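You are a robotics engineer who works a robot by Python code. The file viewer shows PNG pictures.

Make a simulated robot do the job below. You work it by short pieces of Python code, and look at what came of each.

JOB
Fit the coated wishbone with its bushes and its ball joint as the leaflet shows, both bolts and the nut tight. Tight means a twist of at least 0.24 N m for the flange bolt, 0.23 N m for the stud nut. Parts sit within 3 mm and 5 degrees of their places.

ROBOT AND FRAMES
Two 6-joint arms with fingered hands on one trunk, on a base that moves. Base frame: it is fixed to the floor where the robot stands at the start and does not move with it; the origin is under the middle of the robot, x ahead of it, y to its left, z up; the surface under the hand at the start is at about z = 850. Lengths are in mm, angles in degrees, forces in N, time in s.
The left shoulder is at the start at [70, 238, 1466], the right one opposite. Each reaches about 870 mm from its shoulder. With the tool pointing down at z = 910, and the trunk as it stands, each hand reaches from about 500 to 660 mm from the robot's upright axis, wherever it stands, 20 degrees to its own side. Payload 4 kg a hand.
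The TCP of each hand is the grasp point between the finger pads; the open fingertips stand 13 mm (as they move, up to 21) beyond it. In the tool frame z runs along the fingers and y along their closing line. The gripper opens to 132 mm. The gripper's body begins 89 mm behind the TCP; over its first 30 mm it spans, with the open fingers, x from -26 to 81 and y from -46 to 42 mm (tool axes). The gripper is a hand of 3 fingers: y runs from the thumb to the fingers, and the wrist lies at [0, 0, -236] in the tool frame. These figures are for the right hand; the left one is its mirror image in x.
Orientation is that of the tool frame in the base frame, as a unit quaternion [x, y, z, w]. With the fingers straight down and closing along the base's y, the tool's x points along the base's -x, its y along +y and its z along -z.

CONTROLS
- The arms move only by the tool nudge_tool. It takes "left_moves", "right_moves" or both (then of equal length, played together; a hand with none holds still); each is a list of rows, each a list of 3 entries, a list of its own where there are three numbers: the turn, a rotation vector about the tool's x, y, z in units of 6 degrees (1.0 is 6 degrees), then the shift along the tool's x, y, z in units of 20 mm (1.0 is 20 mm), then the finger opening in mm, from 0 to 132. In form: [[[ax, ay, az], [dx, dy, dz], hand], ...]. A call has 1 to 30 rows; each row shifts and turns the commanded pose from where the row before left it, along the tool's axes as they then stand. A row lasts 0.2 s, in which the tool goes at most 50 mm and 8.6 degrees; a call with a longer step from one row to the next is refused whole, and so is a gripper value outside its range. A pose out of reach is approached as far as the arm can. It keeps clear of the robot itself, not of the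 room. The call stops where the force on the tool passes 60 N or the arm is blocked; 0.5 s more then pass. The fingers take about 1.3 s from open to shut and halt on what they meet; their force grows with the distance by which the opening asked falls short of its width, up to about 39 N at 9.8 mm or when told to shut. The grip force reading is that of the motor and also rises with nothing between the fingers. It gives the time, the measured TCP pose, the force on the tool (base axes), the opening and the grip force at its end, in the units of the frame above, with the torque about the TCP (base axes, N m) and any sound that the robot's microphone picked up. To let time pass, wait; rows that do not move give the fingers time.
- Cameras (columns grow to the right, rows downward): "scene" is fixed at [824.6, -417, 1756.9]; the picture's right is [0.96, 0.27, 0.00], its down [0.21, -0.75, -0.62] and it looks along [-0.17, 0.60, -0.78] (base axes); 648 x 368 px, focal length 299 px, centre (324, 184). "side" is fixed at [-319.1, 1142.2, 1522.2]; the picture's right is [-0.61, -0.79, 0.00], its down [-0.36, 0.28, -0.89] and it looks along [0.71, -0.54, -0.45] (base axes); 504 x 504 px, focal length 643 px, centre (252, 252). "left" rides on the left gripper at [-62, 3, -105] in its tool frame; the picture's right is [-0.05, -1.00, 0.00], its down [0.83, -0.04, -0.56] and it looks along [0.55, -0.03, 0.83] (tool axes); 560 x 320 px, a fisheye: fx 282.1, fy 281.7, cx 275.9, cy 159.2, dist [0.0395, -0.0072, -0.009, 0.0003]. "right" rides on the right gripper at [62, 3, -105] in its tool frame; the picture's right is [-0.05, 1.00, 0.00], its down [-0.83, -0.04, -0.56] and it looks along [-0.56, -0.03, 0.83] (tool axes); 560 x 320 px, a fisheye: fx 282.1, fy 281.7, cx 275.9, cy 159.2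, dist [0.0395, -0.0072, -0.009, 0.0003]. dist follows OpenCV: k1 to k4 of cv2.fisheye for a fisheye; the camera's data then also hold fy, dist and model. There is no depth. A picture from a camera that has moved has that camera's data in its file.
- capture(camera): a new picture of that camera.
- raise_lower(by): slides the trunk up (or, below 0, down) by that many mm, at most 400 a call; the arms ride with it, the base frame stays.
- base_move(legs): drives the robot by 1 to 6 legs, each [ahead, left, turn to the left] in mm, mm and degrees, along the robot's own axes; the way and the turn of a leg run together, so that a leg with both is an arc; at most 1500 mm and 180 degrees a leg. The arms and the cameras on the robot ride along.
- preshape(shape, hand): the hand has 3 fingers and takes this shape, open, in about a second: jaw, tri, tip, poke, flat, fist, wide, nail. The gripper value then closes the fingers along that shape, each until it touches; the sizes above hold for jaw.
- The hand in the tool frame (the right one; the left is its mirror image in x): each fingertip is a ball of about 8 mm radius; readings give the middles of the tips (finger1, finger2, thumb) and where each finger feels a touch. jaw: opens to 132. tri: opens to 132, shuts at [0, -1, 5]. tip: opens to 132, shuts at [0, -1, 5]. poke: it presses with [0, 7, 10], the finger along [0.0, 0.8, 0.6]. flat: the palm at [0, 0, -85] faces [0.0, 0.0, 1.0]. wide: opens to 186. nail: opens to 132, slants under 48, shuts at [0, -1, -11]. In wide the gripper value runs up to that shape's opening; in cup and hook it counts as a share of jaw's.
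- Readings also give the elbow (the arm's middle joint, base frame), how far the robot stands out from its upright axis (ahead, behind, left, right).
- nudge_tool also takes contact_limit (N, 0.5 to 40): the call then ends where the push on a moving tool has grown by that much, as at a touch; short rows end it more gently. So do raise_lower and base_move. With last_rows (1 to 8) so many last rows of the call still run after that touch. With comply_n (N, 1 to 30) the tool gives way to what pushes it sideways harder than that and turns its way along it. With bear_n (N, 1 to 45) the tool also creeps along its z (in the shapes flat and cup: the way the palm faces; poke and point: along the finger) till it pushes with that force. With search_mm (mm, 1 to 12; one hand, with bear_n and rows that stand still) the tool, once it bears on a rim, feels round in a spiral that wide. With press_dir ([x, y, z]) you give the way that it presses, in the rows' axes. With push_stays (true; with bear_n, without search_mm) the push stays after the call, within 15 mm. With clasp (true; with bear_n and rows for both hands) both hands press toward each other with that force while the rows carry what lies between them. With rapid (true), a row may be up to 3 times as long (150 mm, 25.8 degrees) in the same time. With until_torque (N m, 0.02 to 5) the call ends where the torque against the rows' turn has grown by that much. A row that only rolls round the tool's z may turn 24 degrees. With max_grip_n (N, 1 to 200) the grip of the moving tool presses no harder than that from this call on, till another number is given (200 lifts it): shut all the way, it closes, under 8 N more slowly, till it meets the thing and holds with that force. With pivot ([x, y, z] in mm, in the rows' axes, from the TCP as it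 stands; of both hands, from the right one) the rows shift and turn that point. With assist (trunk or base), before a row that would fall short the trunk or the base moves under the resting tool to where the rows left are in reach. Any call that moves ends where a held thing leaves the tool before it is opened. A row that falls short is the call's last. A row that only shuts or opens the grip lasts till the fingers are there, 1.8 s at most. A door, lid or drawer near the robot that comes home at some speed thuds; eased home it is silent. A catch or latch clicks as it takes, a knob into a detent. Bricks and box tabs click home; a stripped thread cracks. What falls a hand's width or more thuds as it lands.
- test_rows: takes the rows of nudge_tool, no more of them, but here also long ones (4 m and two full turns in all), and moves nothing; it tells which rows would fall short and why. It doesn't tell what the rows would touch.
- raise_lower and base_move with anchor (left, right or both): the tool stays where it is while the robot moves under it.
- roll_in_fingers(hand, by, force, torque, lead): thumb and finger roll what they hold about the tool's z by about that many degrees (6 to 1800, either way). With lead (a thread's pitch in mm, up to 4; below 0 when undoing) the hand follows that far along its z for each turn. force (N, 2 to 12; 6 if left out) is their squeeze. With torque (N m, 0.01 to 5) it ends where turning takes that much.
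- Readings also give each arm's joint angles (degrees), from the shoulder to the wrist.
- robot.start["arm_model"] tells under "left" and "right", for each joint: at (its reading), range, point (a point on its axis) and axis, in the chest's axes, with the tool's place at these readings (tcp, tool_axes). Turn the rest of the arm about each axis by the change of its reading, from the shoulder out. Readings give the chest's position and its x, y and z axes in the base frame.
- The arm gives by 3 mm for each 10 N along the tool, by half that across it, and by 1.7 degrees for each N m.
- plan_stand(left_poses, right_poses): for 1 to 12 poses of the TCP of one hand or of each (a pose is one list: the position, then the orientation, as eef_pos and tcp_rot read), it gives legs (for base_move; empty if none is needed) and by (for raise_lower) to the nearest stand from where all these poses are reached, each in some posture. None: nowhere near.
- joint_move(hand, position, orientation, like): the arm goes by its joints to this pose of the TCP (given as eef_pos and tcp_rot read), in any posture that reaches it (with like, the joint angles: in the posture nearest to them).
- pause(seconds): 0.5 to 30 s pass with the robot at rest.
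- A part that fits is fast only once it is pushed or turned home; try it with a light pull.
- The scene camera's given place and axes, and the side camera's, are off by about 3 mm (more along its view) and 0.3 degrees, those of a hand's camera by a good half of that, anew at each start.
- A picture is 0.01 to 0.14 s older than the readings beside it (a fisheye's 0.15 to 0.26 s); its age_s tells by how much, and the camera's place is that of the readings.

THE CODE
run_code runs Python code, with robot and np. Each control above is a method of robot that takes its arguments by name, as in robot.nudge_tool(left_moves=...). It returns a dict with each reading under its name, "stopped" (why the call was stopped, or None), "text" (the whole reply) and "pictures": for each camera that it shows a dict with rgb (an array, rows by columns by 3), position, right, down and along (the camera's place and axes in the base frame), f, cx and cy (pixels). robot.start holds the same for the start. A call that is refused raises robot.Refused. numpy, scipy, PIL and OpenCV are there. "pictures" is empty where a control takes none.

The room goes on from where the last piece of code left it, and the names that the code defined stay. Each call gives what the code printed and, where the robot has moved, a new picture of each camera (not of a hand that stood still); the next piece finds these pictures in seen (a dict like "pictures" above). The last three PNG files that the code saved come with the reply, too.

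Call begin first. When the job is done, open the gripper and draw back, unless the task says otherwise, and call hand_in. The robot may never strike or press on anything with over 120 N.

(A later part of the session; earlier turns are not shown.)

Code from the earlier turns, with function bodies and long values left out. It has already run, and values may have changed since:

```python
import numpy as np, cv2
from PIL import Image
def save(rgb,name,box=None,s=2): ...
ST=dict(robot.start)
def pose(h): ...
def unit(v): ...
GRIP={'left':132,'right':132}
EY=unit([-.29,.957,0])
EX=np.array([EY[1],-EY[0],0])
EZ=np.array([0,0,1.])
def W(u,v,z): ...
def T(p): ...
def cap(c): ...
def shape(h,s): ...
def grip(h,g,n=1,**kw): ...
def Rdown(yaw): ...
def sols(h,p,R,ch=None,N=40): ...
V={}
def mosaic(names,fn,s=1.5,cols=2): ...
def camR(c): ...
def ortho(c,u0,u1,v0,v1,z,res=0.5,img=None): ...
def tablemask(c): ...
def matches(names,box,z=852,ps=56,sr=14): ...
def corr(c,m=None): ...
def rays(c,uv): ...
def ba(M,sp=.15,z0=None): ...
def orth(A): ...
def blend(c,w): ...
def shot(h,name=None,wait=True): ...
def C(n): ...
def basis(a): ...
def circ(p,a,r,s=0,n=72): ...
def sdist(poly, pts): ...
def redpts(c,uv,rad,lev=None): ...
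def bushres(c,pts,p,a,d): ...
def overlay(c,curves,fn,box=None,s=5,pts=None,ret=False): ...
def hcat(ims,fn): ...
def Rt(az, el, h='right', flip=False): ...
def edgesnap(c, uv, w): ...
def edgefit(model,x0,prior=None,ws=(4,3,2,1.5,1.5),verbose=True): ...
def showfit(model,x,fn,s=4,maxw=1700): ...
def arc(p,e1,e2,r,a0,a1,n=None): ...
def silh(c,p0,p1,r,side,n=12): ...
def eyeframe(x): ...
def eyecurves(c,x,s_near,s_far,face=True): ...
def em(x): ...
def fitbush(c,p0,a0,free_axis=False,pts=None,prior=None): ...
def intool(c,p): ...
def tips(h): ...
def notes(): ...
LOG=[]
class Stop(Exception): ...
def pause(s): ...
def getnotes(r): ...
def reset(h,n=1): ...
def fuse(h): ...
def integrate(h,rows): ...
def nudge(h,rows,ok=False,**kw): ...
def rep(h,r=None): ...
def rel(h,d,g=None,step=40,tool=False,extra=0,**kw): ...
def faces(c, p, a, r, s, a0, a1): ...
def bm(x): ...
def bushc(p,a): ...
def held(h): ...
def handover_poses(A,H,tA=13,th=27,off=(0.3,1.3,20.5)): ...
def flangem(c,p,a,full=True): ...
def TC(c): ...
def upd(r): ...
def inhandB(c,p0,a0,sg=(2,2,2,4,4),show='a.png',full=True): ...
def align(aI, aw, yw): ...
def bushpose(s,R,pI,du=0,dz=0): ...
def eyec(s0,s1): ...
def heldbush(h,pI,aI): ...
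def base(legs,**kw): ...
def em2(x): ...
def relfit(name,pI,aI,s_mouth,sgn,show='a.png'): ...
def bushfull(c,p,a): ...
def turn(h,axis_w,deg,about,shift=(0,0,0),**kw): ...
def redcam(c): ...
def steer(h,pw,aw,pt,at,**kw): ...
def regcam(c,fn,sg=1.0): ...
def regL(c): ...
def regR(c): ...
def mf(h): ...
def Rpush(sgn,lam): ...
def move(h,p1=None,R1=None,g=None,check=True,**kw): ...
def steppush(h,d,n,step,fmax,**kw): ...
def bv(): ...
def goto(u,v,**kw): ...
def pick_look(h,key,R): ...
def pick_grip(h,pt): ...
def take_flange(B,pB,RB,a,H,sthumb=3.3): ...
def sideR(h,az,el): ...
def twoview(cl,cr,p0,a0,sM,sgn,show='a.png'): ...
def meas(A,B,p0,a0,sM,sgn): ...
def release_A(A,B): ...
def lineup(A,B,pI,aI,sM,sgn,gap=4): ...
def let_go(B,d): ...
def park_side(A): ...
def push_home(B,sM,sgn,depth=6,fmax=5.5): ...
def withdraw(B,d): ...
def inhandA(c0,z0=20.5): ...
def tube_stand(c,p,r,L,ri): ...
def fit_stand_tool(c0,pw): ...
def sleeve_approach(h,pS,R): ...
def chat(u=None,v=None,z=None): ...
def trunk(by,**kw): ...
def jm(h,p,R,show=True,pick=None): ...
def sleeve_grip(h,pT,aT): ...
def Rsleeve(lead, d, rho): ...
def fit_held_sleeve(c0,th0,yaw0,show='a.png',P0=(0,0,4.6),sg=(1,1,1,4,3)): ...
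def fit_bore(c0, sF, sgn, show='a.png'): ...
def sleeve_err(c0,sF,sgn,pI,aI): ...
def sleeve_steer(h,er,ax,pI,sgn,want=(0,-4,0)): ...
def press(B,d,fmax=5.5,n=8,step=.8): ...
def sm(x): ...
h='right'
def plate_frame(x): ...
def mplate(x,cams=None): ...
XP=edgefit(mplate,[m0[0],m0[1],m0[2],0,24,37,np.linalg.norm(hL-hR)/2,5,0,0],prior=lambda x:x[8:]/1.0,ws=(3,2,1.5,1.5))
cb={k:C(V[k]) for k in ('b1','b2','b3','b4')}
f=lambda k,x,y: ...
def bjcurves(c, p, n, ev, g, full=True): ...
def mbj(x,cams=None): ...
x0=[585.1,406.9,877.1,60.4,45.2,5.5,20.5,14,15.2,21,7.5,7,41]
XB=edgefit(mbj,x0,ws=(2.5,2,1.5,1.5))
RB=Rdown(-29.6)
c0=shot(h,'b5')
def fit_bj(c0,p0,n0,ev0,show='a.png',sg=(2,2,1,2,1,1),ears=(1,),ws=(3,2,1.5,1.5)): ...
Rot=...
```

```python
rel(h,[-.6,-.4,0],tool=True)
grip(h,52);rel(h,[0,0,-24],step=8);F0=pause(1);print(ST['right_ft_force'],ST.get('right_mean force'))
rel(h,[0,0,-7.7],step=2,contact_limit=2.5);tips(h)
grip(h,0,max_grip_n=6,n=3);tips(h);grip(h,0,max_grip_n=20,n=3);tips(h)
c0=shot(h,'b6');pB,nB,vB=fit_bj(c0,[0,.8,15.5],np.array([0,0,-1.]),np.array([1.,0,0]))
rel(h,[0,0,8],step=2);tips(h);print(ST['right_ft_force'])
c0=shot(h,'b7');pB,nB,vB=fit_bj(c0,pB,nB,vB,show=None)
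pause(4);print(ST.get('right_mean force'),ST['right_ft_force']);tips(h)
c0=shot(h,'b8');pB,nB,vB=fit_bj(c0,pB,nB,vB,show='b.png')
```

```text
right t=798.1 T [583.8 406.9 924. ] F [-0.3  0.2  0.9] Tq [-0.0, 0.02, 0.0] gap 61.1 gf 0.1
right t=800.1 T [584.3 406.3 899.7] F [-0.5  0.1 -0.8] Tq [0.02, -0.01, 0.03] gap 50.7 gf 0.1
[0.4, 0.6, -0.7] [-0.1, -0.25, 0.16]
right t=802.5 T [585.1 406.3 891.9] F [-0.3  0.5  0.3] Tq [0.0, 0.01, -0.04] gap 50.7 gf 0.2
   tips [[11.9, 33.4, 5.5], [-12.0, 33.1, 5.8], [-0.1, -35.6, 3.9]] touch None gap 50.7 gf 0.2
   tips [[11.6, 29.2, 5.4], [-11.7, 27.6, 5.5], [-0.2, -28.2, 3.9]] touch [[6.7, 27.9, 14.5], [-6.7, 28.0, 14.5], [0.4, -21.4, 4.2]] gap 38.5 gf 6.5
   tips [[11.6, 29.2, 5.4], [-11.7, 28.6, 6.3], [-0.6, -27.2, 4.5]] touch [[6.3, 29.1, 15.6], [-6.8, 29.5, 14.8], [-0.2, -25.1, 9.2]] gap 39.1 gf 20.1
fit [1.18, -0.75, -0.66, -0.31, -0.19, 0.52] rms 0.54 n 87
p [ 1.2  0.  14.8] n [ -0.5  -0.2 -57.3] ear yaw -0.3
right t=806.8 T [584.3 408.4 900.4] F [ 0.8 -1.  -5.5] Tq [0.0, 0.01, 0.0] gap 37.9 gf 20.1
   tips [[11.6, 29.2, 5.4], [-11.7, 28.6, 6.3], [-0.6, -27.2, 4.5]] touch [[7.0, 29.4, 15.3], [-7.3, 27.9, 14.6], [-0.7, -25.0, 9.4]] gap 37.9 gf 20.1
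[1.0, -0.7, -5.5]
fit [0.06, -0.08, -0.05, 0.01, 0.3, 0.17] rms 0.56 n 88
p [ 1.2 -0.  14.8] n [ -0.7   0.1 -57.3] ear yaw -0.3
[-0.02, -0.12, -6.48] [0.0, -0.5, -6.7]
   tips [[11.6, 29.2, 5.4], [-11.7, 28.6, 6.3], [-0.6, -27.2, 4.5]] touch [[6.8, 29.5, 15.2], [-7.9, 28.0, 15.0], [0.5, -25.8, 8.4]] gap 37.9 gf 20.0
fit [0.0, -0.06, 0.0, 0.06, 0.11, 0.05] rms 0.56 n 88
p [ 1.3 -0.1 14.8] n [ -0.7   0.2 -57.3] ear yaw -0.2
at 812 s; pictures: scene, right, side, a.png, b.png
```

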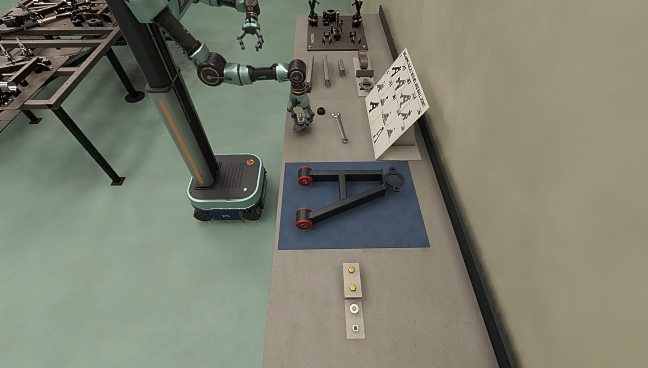

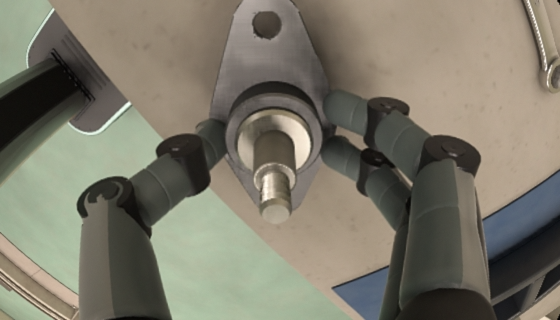

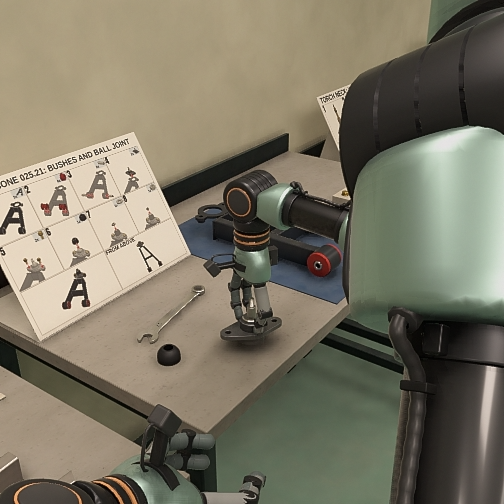

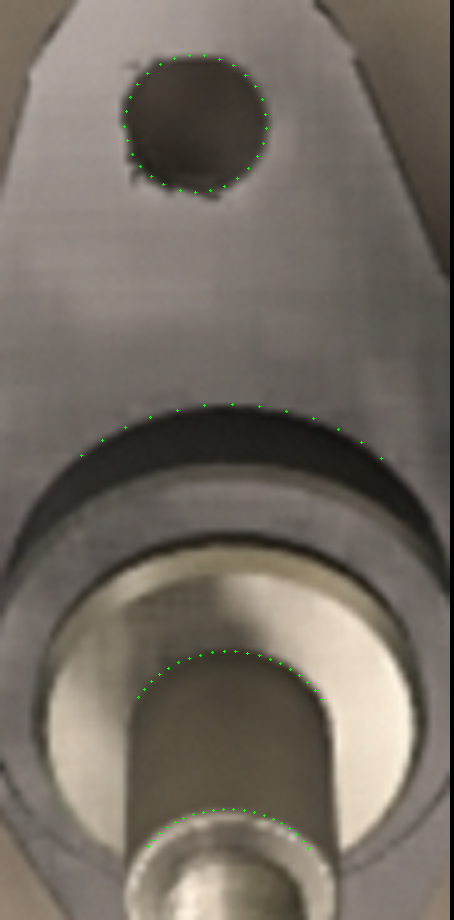

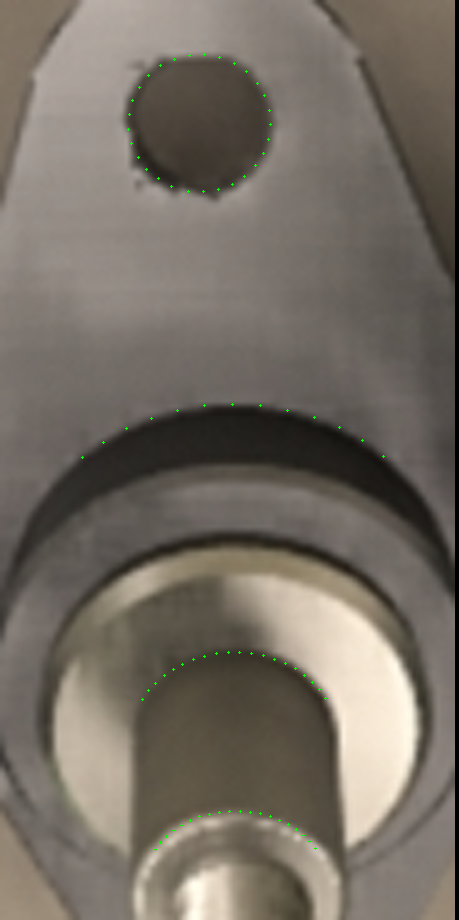

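```python
rel(h,[0,0,-8],step=2);pause(.5);print(ST['right_ft_force'])
grip(h,46,n=2,ok=True);tips(h)
rel(h,[0,0,2.2]);tips(h)
grip(h,0,max_grip_n=5,n=3);tips(h);grip(h,0,max_grip_n=20,n=3);tips(h)
c0=shot(h,'b6');pB,nB,vB=fit_bj(c0,[1,.8,16.5],np.array([0,0,-1.]),np.array([1.,0,0]))
rel(h,[0,0,8],step=2);tips(h);print(ST['right_ft_force'])
c0=shot(h,'b7');pB,nB,vB=fit_bj(c0,pB,nB,vB,show=None)
pause(6);print(ST.get('right_mean force'),ST['right_ft_force']);tips(h)
c0=shot(h,'b8');pB,nB,vB=fit_bj(c0,pB,nB,vB,show='b.png')
```

```text
right t=812.8 T [583.4 407.9 892.3] F [ 0.  -0.5 -6.5] Tq [-0.02, -0.0, 0.02] gap 37.9 gf 20.2
[-0.4, 0.6, -6.5]
   tips [[11.8, 31.6, 4.7], [-12.1, 32.0, 4.4], [-0.4, -32.3, 3.1]] touch None gap 46.3 gf 0.1
right t=815.0 T [583.6 407.6 894.9] F [-0.8 -0.4 -0.4] Tq [-0.01, -0.01, 0.01] gap 46.5 gf 0.1
   tips [[11.8, 31.6, 4.7], [-12.1, 32.0, 4.4], [-0.4, -32.3, 3.1]] touch None gap 46.5 gf 0.1
   tips [[12.9, 25.4, 4.3], [-12.3, 22.8, 5.2], [0.3, -30.0, 3.9]] touch [[8.4, 18.5, 4.9], [-9.0, 16.6, 5.5], [-0.1, -21.2, 3.6]] gap 36.4 gf 3.5
   tips [[13.1, 22.8, 5.1], [-11.3, 21.3, 4.8], [0.1, -27.1, 3.9]] touch [[9.1, 18.4, 5.6], [-8.4, 16.8, 5.2], [0.3, -20.9, 3.9]] gap 34.1 gf 18.9
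fit [0.7, -1.26, 0.82, -0.1, -0.0, 0.04] rms 0.51 n 88
p [ 1.7 -0.5 17.3] n [ -0.   -0.  -57.3] ear yaw -0.1
right t=819.5 T [584.4 406.6 902.6] F [-0.1 -0.1 -7.1] Tq [-0.02, 0.03, -0.01] gap 33.8 gf 20.3
   tips [[12.0, 24.2, 5.1], [-11.3, 21.3, 4.8], [0.1, -27.1, 3.9]] touch [[9.4, 18.5, 5.5], [-9.4, 17.0, 4.8], [0.3, -21.6, 4.2]] gap 33.8 gf 20.3
[-0.1, -0.1, -7.1]
fit [-0.07, 0.3, 0.47, -0.29, -0.08, -0.48] rms 0.49 n 88
p [ 1.6 -0.2 17.8] n [  0.4  -0.1 -57.3] ear yaw -0.4
[-0.06, -0.07, -6.58] [-0.3, -1.1, -5.8]
   tips [[11.5, 23.5, 6.0], [-11.3, 21.3, 4.8], [0.1, -27.1, 3.9]] touch [[8.4, 19.7, 4.6], [-9.3, 17.4, 4.7], [0.7, -20.7, 3.5]] gap 33.3 gf 20.5
fit [-0.09, -0.03, 0.18, -0.0, 0.01, -0.2] rms 0.52 n 88
p [ 1.5 -0.2 18. ] n [  0.6  -0.1 -57.3] ear yaw -0.4
at 826 s; pictures: scene, right, side, a.png, b.png
```

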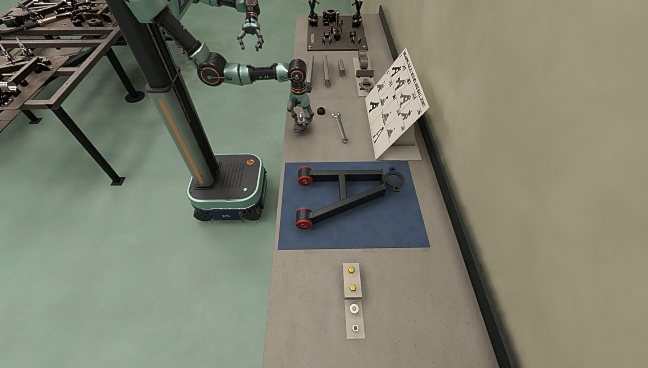

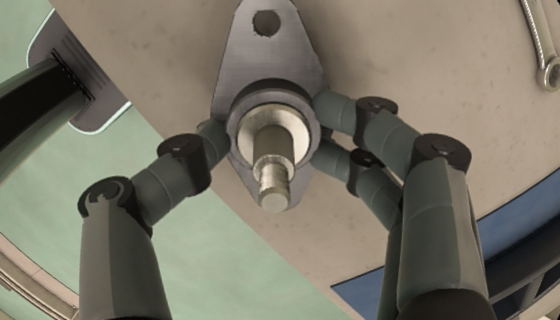

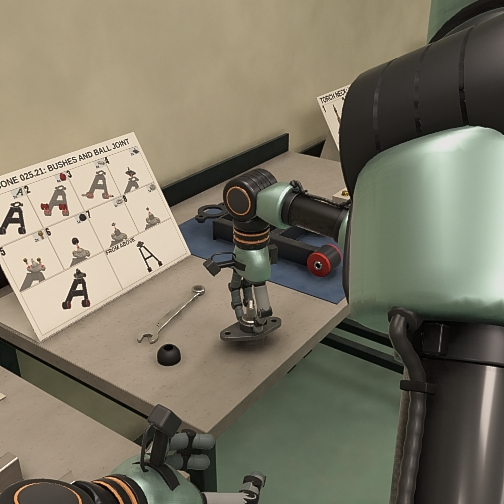

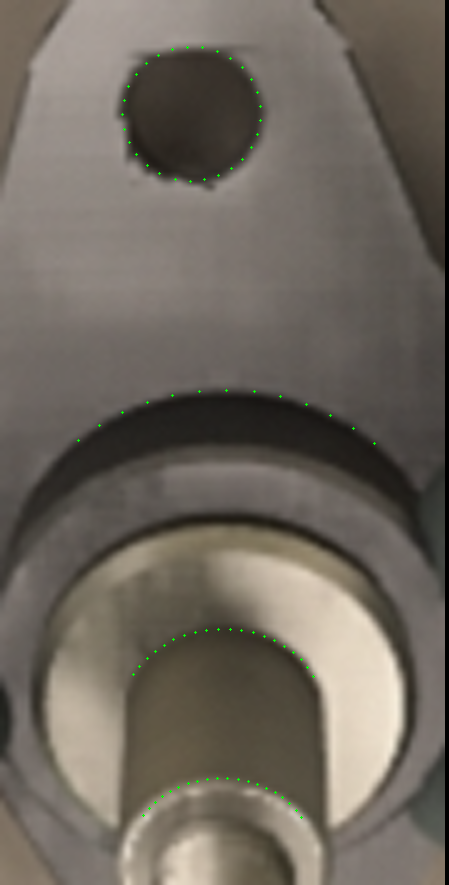

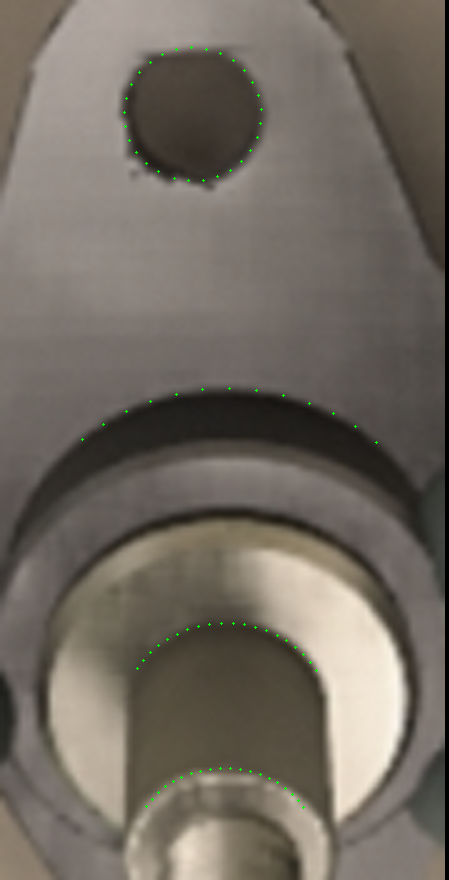

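```python
rel(h,[0,0,-8],step=2);pause(.5);print(ST['right_ft_force'])
grip(h,0,n=2,max_grip_n=5,ok=True);grip(h,40,n=2,ok=True);tips(h)
rel(h,[1.2,0,0],tool=True)
c0=shot(h);pB,nB,vB=fit_bj(c0,pB-[1.2,0,0],nB,vB,show=None)
steppush(h,-EZ,5,.7,1.0);tips(h)
c0=shot(h);pB,nB,vB=fit_bj(c0,pB-[0,0,2],nB,vB,show=None)
```

```text
right t=827.5 T [584.  406.9 895. ] F [-0.7 -0.2 -5. ] Tq [-0.01, -0.02, 0.01] gap 33.3 gf 20.0
[-0.7, -0.4, -4.6]
   tips [[12.1, 25.9, 5.2], [-12.1, 25.9, 4.4], [0.7, -30.4, 4.1]] touch None gap 38.3 gf 0.0
right t=830.3 T [584.9 406.9 893.9] F [-1.   0.1 -0.2] Tq [-0.01, 0.0, 0.0] gap 38.0 gf 0.0
fit [0.23, -0.3, -0.12, 0.01, -0.45, 0.71] rms 0.52 n 88
p [ 0.6 -0.5 17.9] n [ -0.1  -0.5 -57.3] ear yaw -0.4
  [585.1 406.9 893.4] [-0.2  0.5  0.3] 39.3 [None, None, [0.7, -21.0, 3.9]]
  [585.  406.9 893.5] [-0.9  0.6  0. ] 38.4 [None, None, [0.4, -20.3, 4.2]]
  [584.4 408.2 892.4] [-0.9  0.4  0.1] 36.8 [None, None, [-0.7, -21.7, 5.2]]
  [584.  407.6 893.2] [0.2 1.  1.8] 38.9 [[10.4, 25.9, 13.4], None, [0.7, -21.0, 4.2]]
   tips [[12.4, 27.1, 4.7], [-12.1, 25.9, 4.4], [0.2, -29.2, 4.0]] touch [[10.4, 25.9, 13.4], None, [0.7, -21.0, 4.2]] gap 38.9 gf 0.1
fit [-0.59, 0.23, -0.19, 0.01, 0.13, 0.26] rms 0.53 n 88
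p [-0.  -0.3 15.7] n [ -0.3  -0.4 -57.3] ear yaw -0.4
at 836 s; pictures: scene, right, side
```

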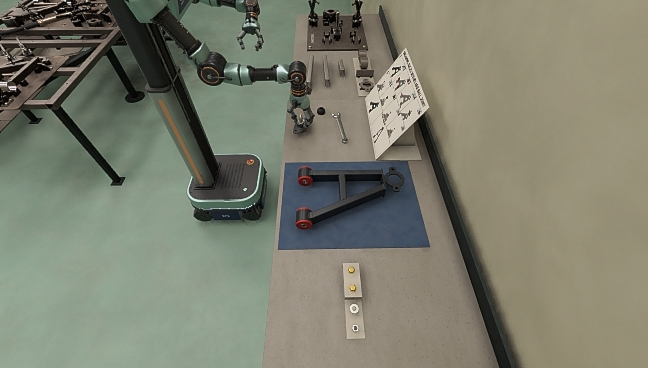

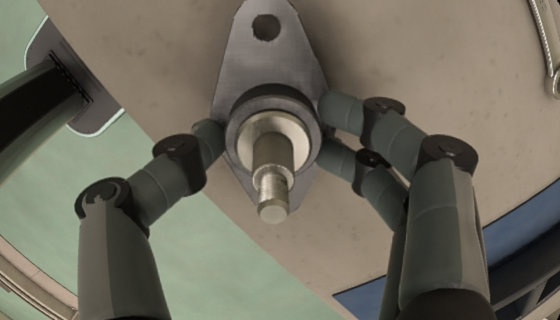

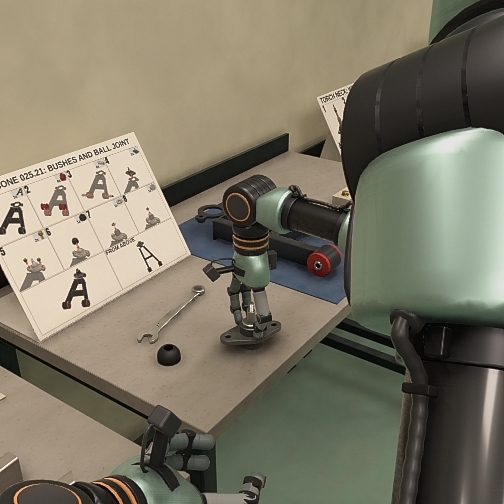

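```python
grip(h,0,max_grip_n=8,n=3);tips(h);grip(h,0,max_grip_n=22,n=3);tips(h)
rel(h,[0,0,10],step=2.5);tips(h)
c0=shot(h,'b7');pB,nB,vB=fit_bj(c0,pB,nB,vB,show=None)
pause(4);print(ST.get('right_mean force'));tips(h)
c0=shot(h,'b8');pB,nB,vB=fit_bj(c0,pB,nB,vB,show=None)
```

```text
tips [[12.2, 23.1, 5.3], [-11.9, 22.7, 5.3], [0.0, -28.4, 4.1]] touch [[11.2, 20.6, 9.4], [-9.0, 17.9, 5.5], [-0.1, -21.6, 4.1]] gap 35.7 gf 8.0
   tips [[12.2, 23.1, 5.3], [-11.9, 22.7, 5.3], [-0.3, -26.4, 4.3]] touch [[9.7, 18.0, 6.4], [-10.9, 17.2, 5.2], [0.3, -22.1, 5.3]] gap 35.0 gf 22.1
right t=838.7 T [584.3 407.1 902.1] F [ 0.8 -0.4 -8.2] Tq [0.04, -0.02, -0.01] gap 35.1 gf 21.8
   tips [[12.2, 23.1, 5.3], [-11.9, 22.7, 5.3], [-0.3, -26.4, 4.3]] touch [[8.6, 18.3, 4.6], [-9.7, 18.0, 5.0], [-0.5, -21.1, 4.4]] gap 35.1 gf 21.8
fit [0.46, -0.15, -0.18, -0.04, 0.23, 0.12] rms 0.55 n 88
p [ 0.4 -0.4 15.5] n [ -0.5  -0.2 -57.3] ear yaw -0.4
[-0.03, 0.05, -6.55]
   tips [[12.2, 23.1, 5.3], [-11.9, 22.7, 5.3], [-0.3, -26.4, 4.3]] touch [[8.9, 18.3, 5.1], [-9.3, 18.1, 4.9], [-0.8, -21.1, 4.0]] gap 35.1 gf 21.7
fit [0.03, -0.04, -0.14, 0.06, 0.08, -0.08] rms 0.55 n 88
p [ 0.5 -0.5 15.3] n [ -0.4  -0.1 -57.3] ear yaw -0.3
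at 844 s; pictures: scene, right, side
```

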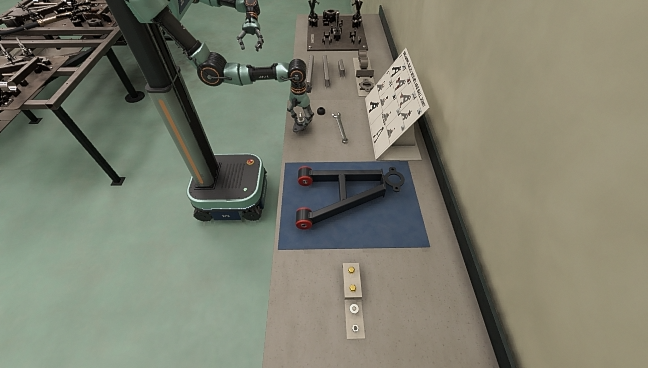

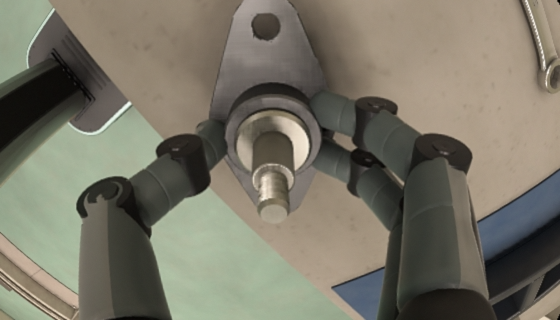

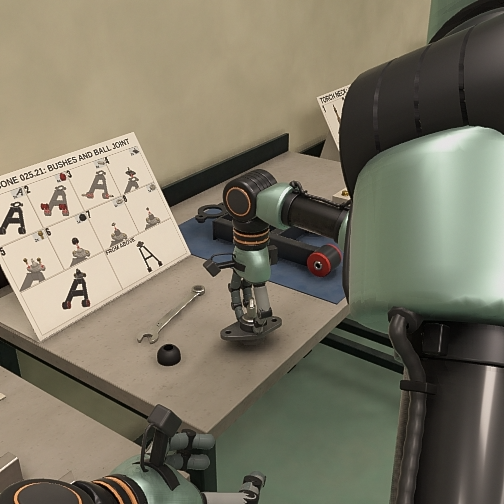

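```python
move(h,W(590,404,970),Rdown(0),step=10,astep=4);held(h)
goto(200,322);held(h);c0=shot(h,'b9');pB,nB,vB=fit_bj(c0,pB,nB,vB,show=None)
assert pB[2]<17
goto(365,318);held(h);print(T(pose(h)[0]));c0=shot(h,'b10');pB,nB,vB=fit_bj(c0,pB,nB,vB,show=None)
```

```text
right t=845.6 T [589.7 405.  970.6] err [-0.3  1.   0.6] ang 0.4 F [-0.5 -0.6 -7.3] gap 35.1 gf 21.2
    right gap 35.1 touch [[8.8, 18.7, 5.4], [-9.3, 17.5, 4.5], [-0.1, -21.1, 3.7]]
base [200.7 323.1] 17.1 chest z 1431.7
    right gap 35.1 touch [[10.0, 18.1, 4.8], [-8.6, 17.3, 4.5], [-0.2, -21.3, 4.6]]
fit [0.0, -0.0, -0.08, -0.07, -0.43, -0.01] rms 0.48 n 87
p [ 0.5 -0.5 15.3] n [ -0.4  -0.5 -57.3] ear yaw -0.4
base [361.1 319.9] 17.0 chest z 1430.6
    right gap 35.0 touch [[9.0, 17.8, 5.7], [-8.9, 17.9, 5.0], [0.4, -21.5, 3.9]]
[913.8  73.8 968.9]
fit [-0.0, -0.17, -0.24, 0.19, 0.2, -0.17] rms 0.57 n 87
p [ 0.5 -0.6 15. ] n [ -0.2  -0.3 -57.3] ear yaw -0.2
at 852 s; pictures: scene, right, left, side
```

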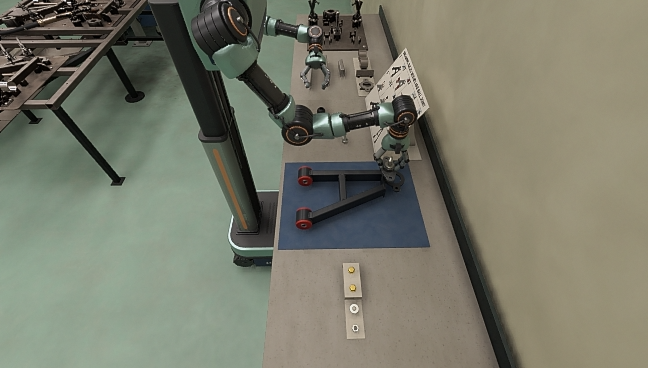

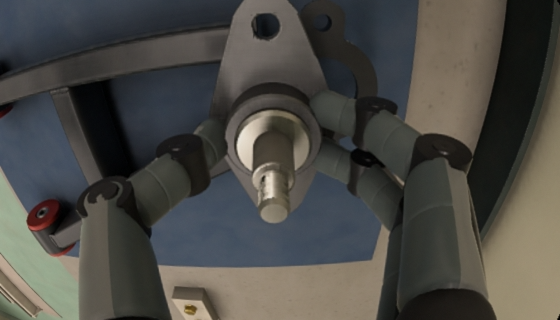

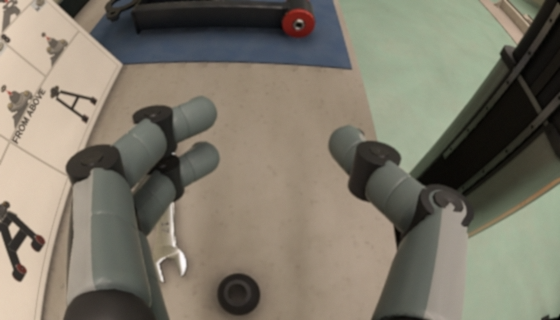

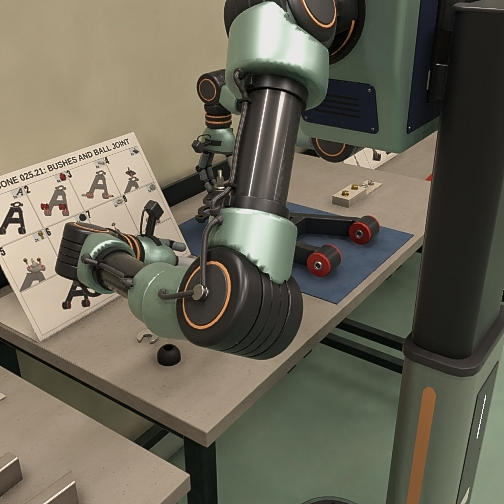

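```python
pP,euP,evP,nP=plate_frame(XP)
cw=C(c0)
overlay(cw,[circ(pP+evP*XP[6],nP,XP[7],n=24),arc(pP,euP,evP,XP[5],-30,60),arc(pP,euP,evP,XP[4],-30,60)],'a.png',box=(230,0,400,120),s=6)
def bj_target(hgt):
    Rw=np.stack([np.cross(evP,EZ),evP,EZ],1);v_=unit(vB-nB*(vB@nB));Rb=np.stack([np.cross(v_,nB),v_,nB],1);R=Rw@Rb.T
    return pP+EZ*hgt-R@pB,R
p,R=bj_target(27.6+8);print(T(p));move(h,p+EZ*14,R,step=10);move(h,p,R,step=7)
c0=shot(h,'b11');pB,nB,vB=fit_bj(c0,pB,nB,vB,show=None);cw=C(c0)
print(T(c0['tp']+c0['tR']@pB))
overlay(cw,[circ(pP+evP*XP[6],nP,XP[7],n=24),arc(pP,euP,evP,XP[5],0,360)],'b.png',box=(180,0,380,200),s=5)
```

```text
[942.6  68.4 955.1]
right t=852.6 T [941.7  70.3 969.6] err [-0.9  1.9  0.5] ang 0.3 F [ 0.6 -0.2 -7.3] gap 35.0 gf 22.2
right t=853.7 T [941.3  69.7 956.2] err [-1.3  1.3  1.1] ang 0.3 F [ 0.1 -1.2 -5.5] gap 35.0 gf 22.1
fit [0.01, 0.37, 0.24, -0.46, 0.04, -0.18] rms 0.49 n 86
p [ 0.5 -0.3 15.3] n [ -0.   -0.3 -57.3] ear yaw -0.7
[940.9  70.3 940.9]
at 854 s; pictures: scene, right, side, a.png, b.png
```

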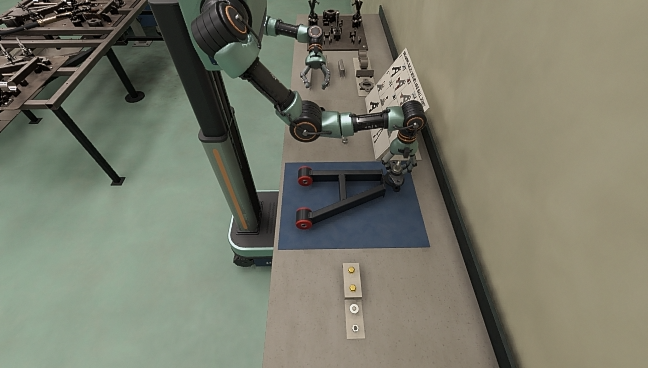

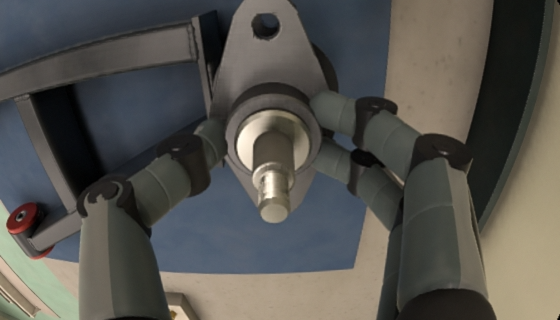

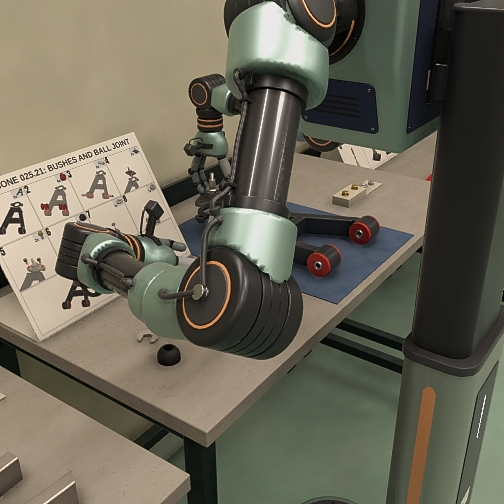

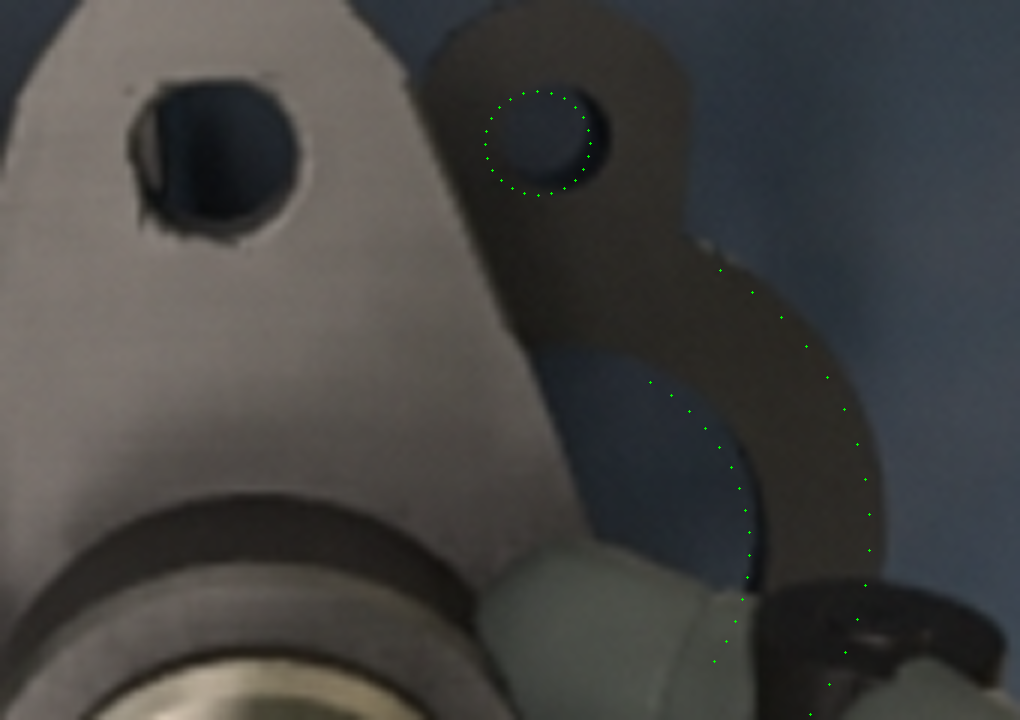

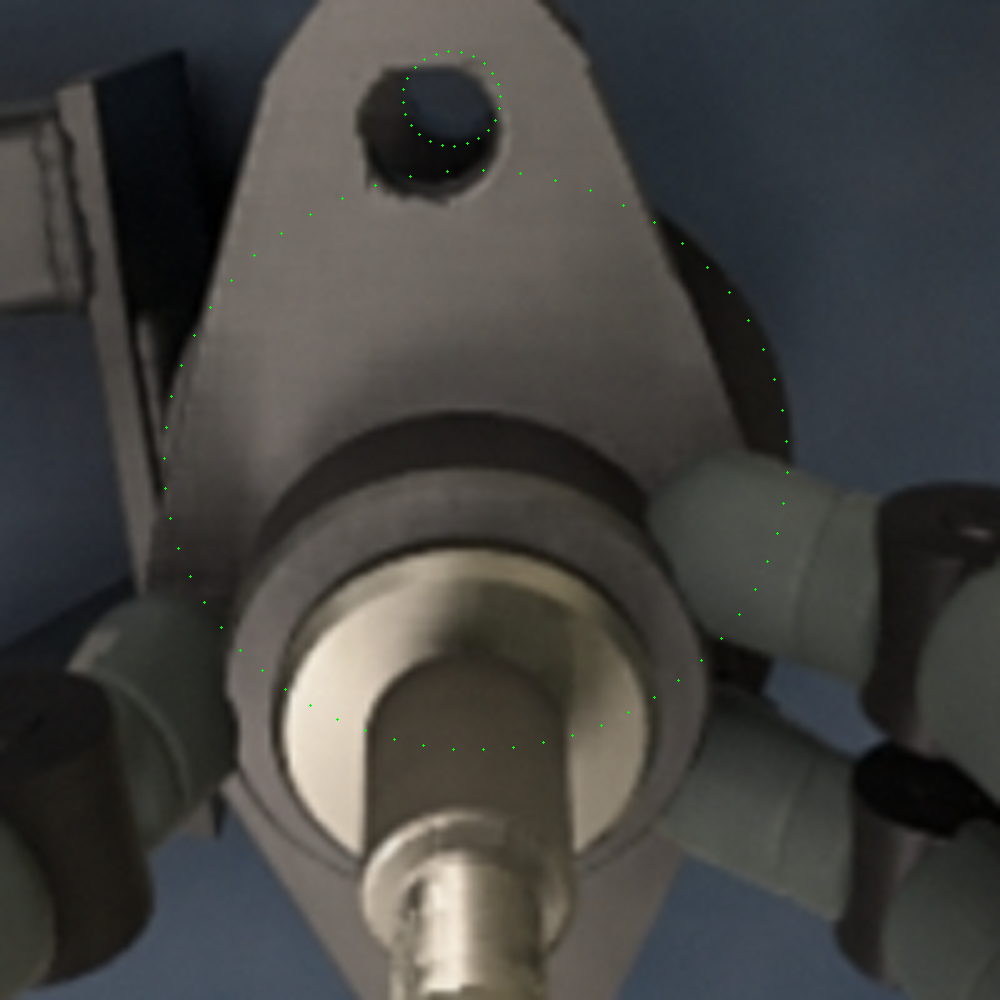

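```python
rel(h,[1.3,-.4,0]);F=pause(.8);print(ST.get('right_mean force'))
r=rel(h,[0,0,-16],step=1.5,contact_limit=2.5,ok=True);pause(.6);print(r['stopped'],T(np.array(ST.get('right_mean force'))))
c0=shot(h,'b12');pB,nB,vB=fit_bj(c0,pB,nB,vB,show=None);cw=C(c0);print(T(c0['tp']+c0['tR']@pB))
overlay(cw,[circ(pP+evP*XP[6],nP,XP[7],n=24),arc(pP,euP,evP,XP[5],0,360)],'b.png',box=(180,0,380,200),s=5)
```

```text
right t=854.4 T [941.5  69.9 955.8] F [ 0.4  0.3 -5.8] Tq [0.03, -0.01, 0.02] gap 35.0 gf 22.0
[0.23, -0.31, -6.43]
right t=857.6 T [942.6  69.5 940.3] F [ 1.2  0.6 -6.1] Tq [-0.02, -0.0, -0.03] gap 35.0 gf 21.8
None [ 0.6  0.3 -6.3]
fit [-0.0, 0.05, 0.03, 0.04, -0.15, 0.02] rms 0.45 n 88
p [ 0.5 -0.2 15.3] n [ -0.   -0.4 -57.3] ear yaw -0.6
[942.3  70.1 925. ]
at 859 s; pictures: scene, right, side, b.png
```

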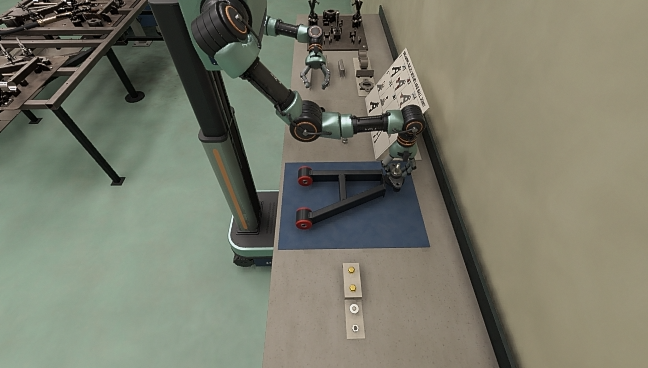

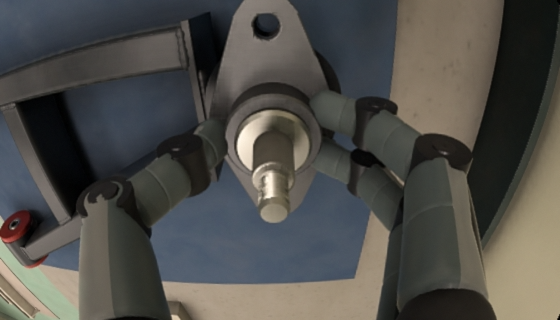

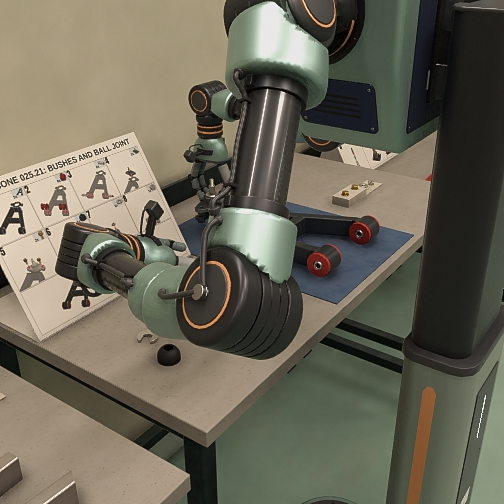

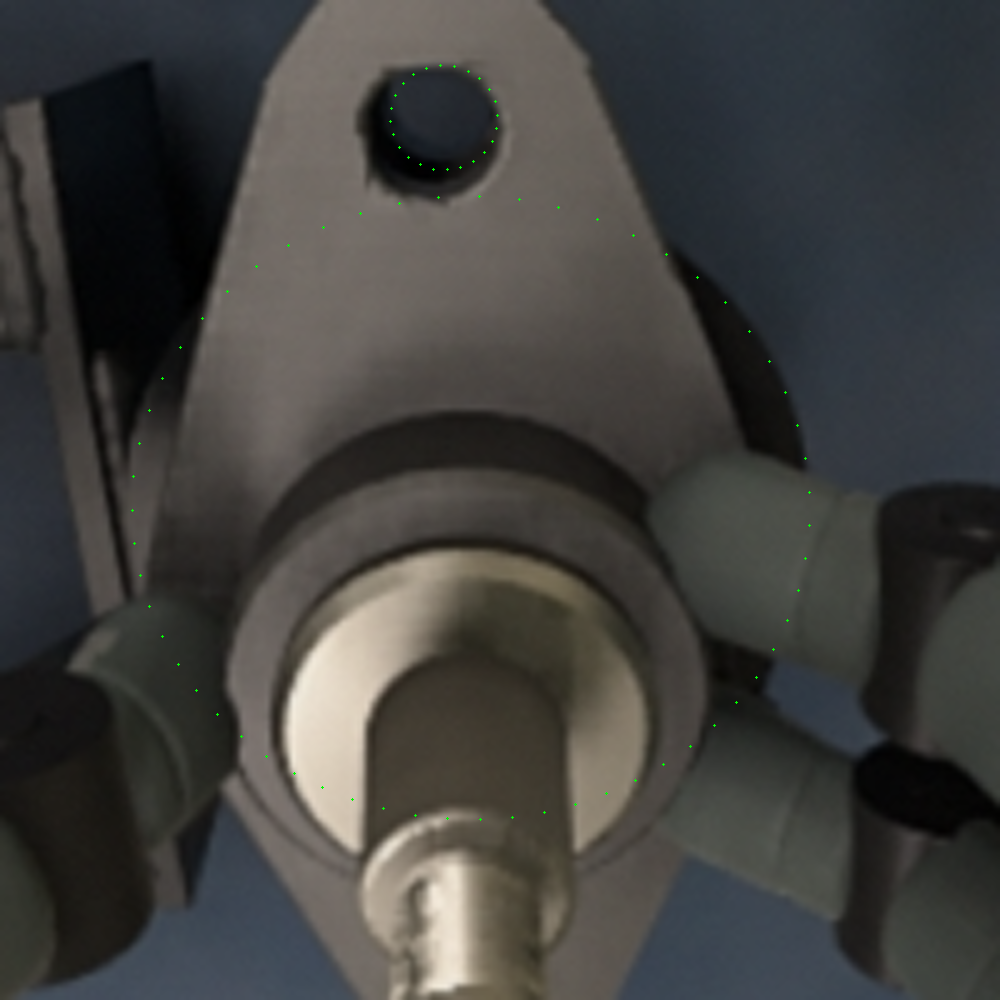

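```python
nudge(h,[[[0,0,.6/6],[0,0,0],GRIP[h]]])
r=rel(h,[0,0,-9],step=1.5,contact_limit=2.5,ok=True);pause(.6);print(r['stopped'],T(np.array(ST.get('right_mean force'))))
c0=shot(h,'b13');pB,nB,vB=fit_bj(c0,pB,nB,vB,show=None);cw=C(c0);print(T(c0['tp']+c0['tR']@pB))
overlay(cw,[circ(pP+evP*XP[6],nP,XP[7],n=24)],'b.png',box=(240,0,295,50),s=16)
```

```text
right t=860.9 T [944.   70.1 930.7] F [ 1.   0.5 -6.7] Tq [-0.01, -0.03, 0.0] gap 35.0 gf 21.9
None [ 0.4 -0.3 -6.5]
fit [0.06, -0.31, -0.14, 0.24, 0.19, 0.04] rms 0.52 n 85
p [ 0.5 -0.5 15.2] n [ -0.1  -0.2 -57.3] ear yaw -0.4
[943.4  70.8 915.8]
at 862 s; pictures: scene, right, side, b.png
```

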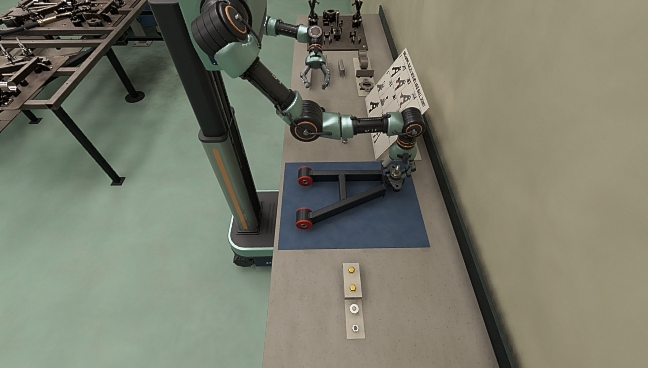

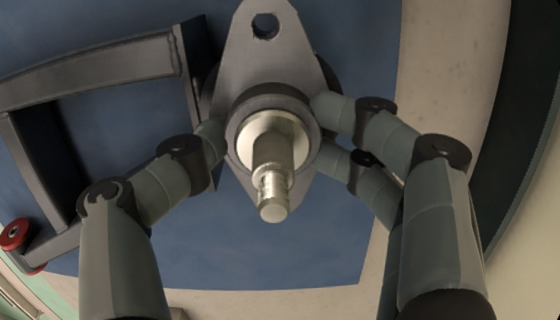

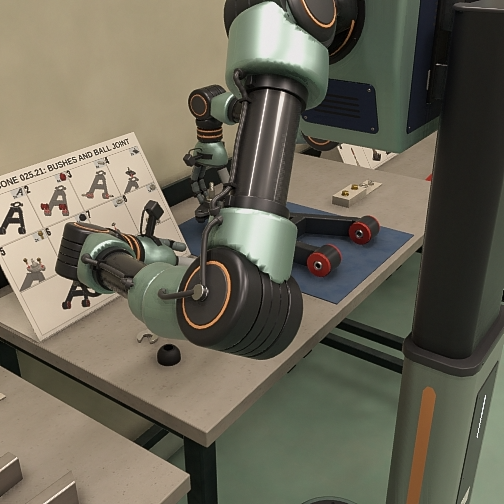

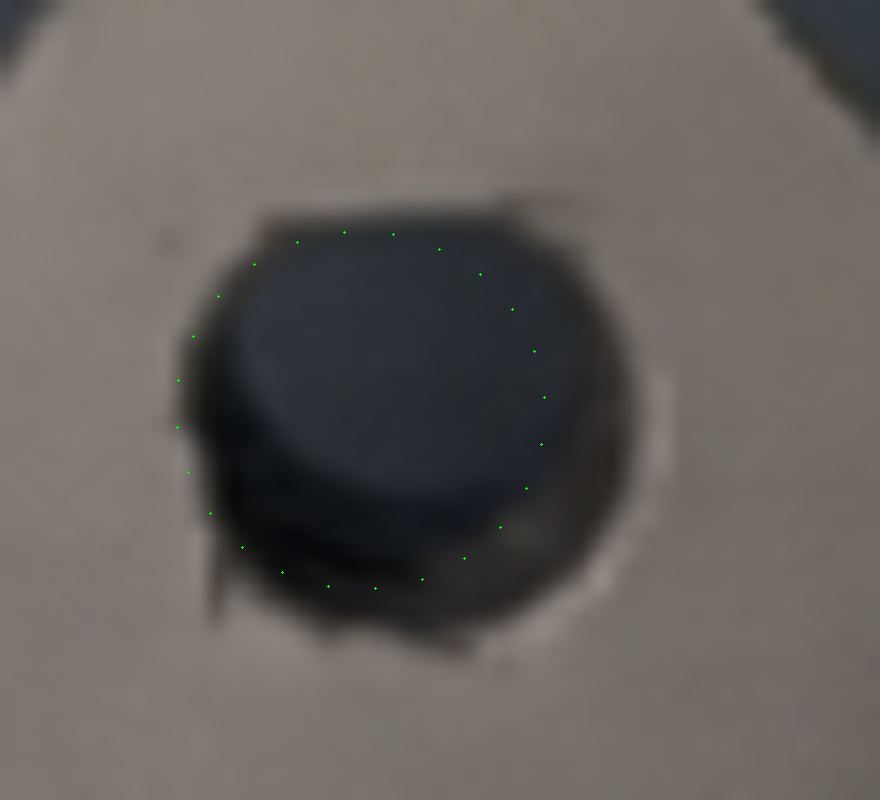

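```python
for i in range(12):
    r=nudge(h,[[[0,0,0],[0,0,1/20],GRIP[h]]]+[[[0,0,0],[0,0,0],GRIP[h]]]*3,ok=True)
    F=T(np.array(ST['right_mean force']));print(T(pose(h)[0]),F,[l for l in r['text'].split('\n') if 'heard' in l])
    if F[2]>6: break
c0=shot(h,'b14');pB,nB,vB=fit_bj(c0,pB,nB,vB,show=None);cw=C(c0);print(T(c0['tp']+c0['tR']@pB))
save(c0['rgb'],'b.png',box=(240,0,295,50),s=16)
```

```text
[942.7  70.  928.7] [-0.2 -0.2 -6.8] []
[942.7  70.1 928.7] [-0.2 -0.2 -6.7] []
[943.6  68.5 928.3] [-0.   0.2 -6.2] []
[943.1  69.1 926.1] [ 0.  -0.1 -6.8] []
[942.6  69.2 925.5] [ 0.3  0.9 -5.4] []
[942.3  69.4 925.1] [ 0.9  0.6 -4.4] []
[942.9  68.4 924.9] [ 0.1 -0.4 -1.7] []
[942.9  68.4 924.9] [-0.5  0.8 -0.9] []
[943.   68.4 924.7] [-0.5  0.7  2. ] []
[943.   68.4 924.6] [0.6 1.5 3.6] []
[943.   68.3 924.5] [-0.7  1.3  6.2] []
fit [0.01, -0.31, -0.5, 0.11, -0.84, 0.19] rms 0.56 n 87
p [ 0.5 -0.8 14.6] n [ -0.3  -1.1 -57.3] ear yaw -0.3
[942.2  68.9 909.9]
at 872 s; pictures: scene, right, side, b.png
```

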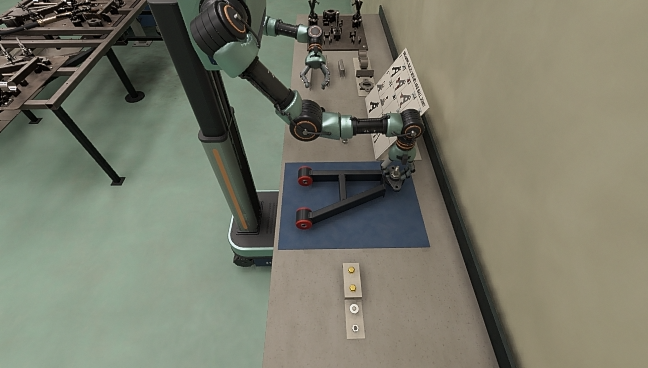

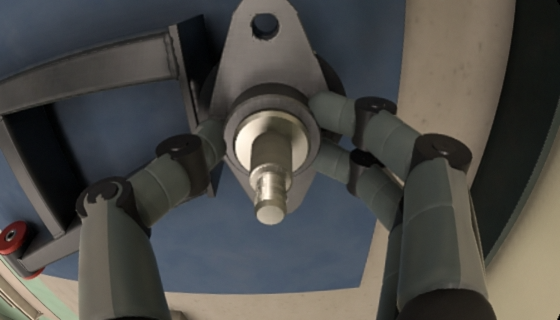

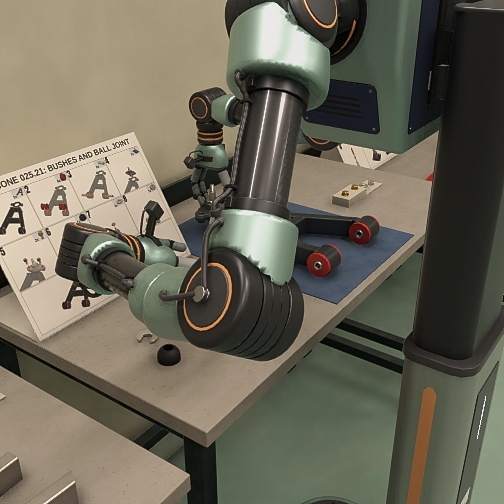

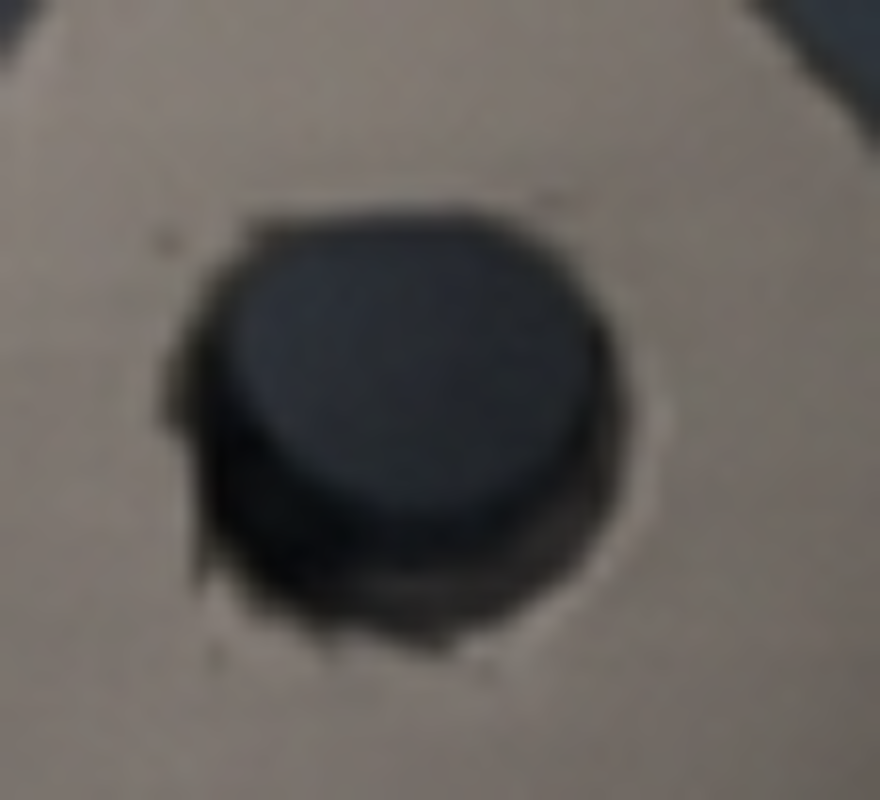

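```python
print(ST.get('heard'),LOG[-1][:600] if isinstance(LOG[-1],str) else type(LOG[-1]))
rel(h,[0,0,2.5],extra=2,ok=True);print(T(np.array(ST['right_mean force'])))
grip(h,0,n=2,max_grip_n=5,ok=True);grip(h,60,n=2,ok=True,max_grip_n=20);tips(h)
rel(h,[0,0,65],step=15,g=100);shot(h,'s1')
move(h,W(942,69,990),Rdown(90),g=110,astep=8);shot(h,'s2')
move(h,W(942,75,990),Rdown(165),g=110,astep=8);shot(h,'s3')
hcat([np.array(Image.fromarray(V[k]['rgb']).crop((190,0,370,190)).resize((540,570),Image.BICUBIC)) for k in ('s1','s2','s3')],'a.png')
```

```text
snap <class 'dict'>
right t=873.1 T [942.9  68.4 924.7] F [1.3 0.9 1.7] Tq [0.0, -0.06, 0.02] gap 35.3 gf 22.0
[0.4 1.3 2.4]
   tips [[11.2, 38.1, 5.6], [-12.2, 38.5, 5.1], [-0.5, -38.1, 4.8]] touch None gap 58.9 gf 0.0
right t=878.0 T [942.   68.6 985.5] F [-0.  -0.5  0.5] Tq [0.03, 0.01, 0.0] gap 98.5 gf 0.0
right t=881.4 T [941.2  69.5 988.7] err [-0.8  0.5 -1.3] ang 0.5 F [-1.6  0.5 -0.4] gap 108.9 gf 0.1
right t=884.2 T [941.1  75.3 989.2] err [-0.9  0.3 -0.8] ang 0.2 F [-0.1  1.2  0.4] gap 108.9 gf 0.1
at 885 s; pictures: scene, right, side, a.png
```

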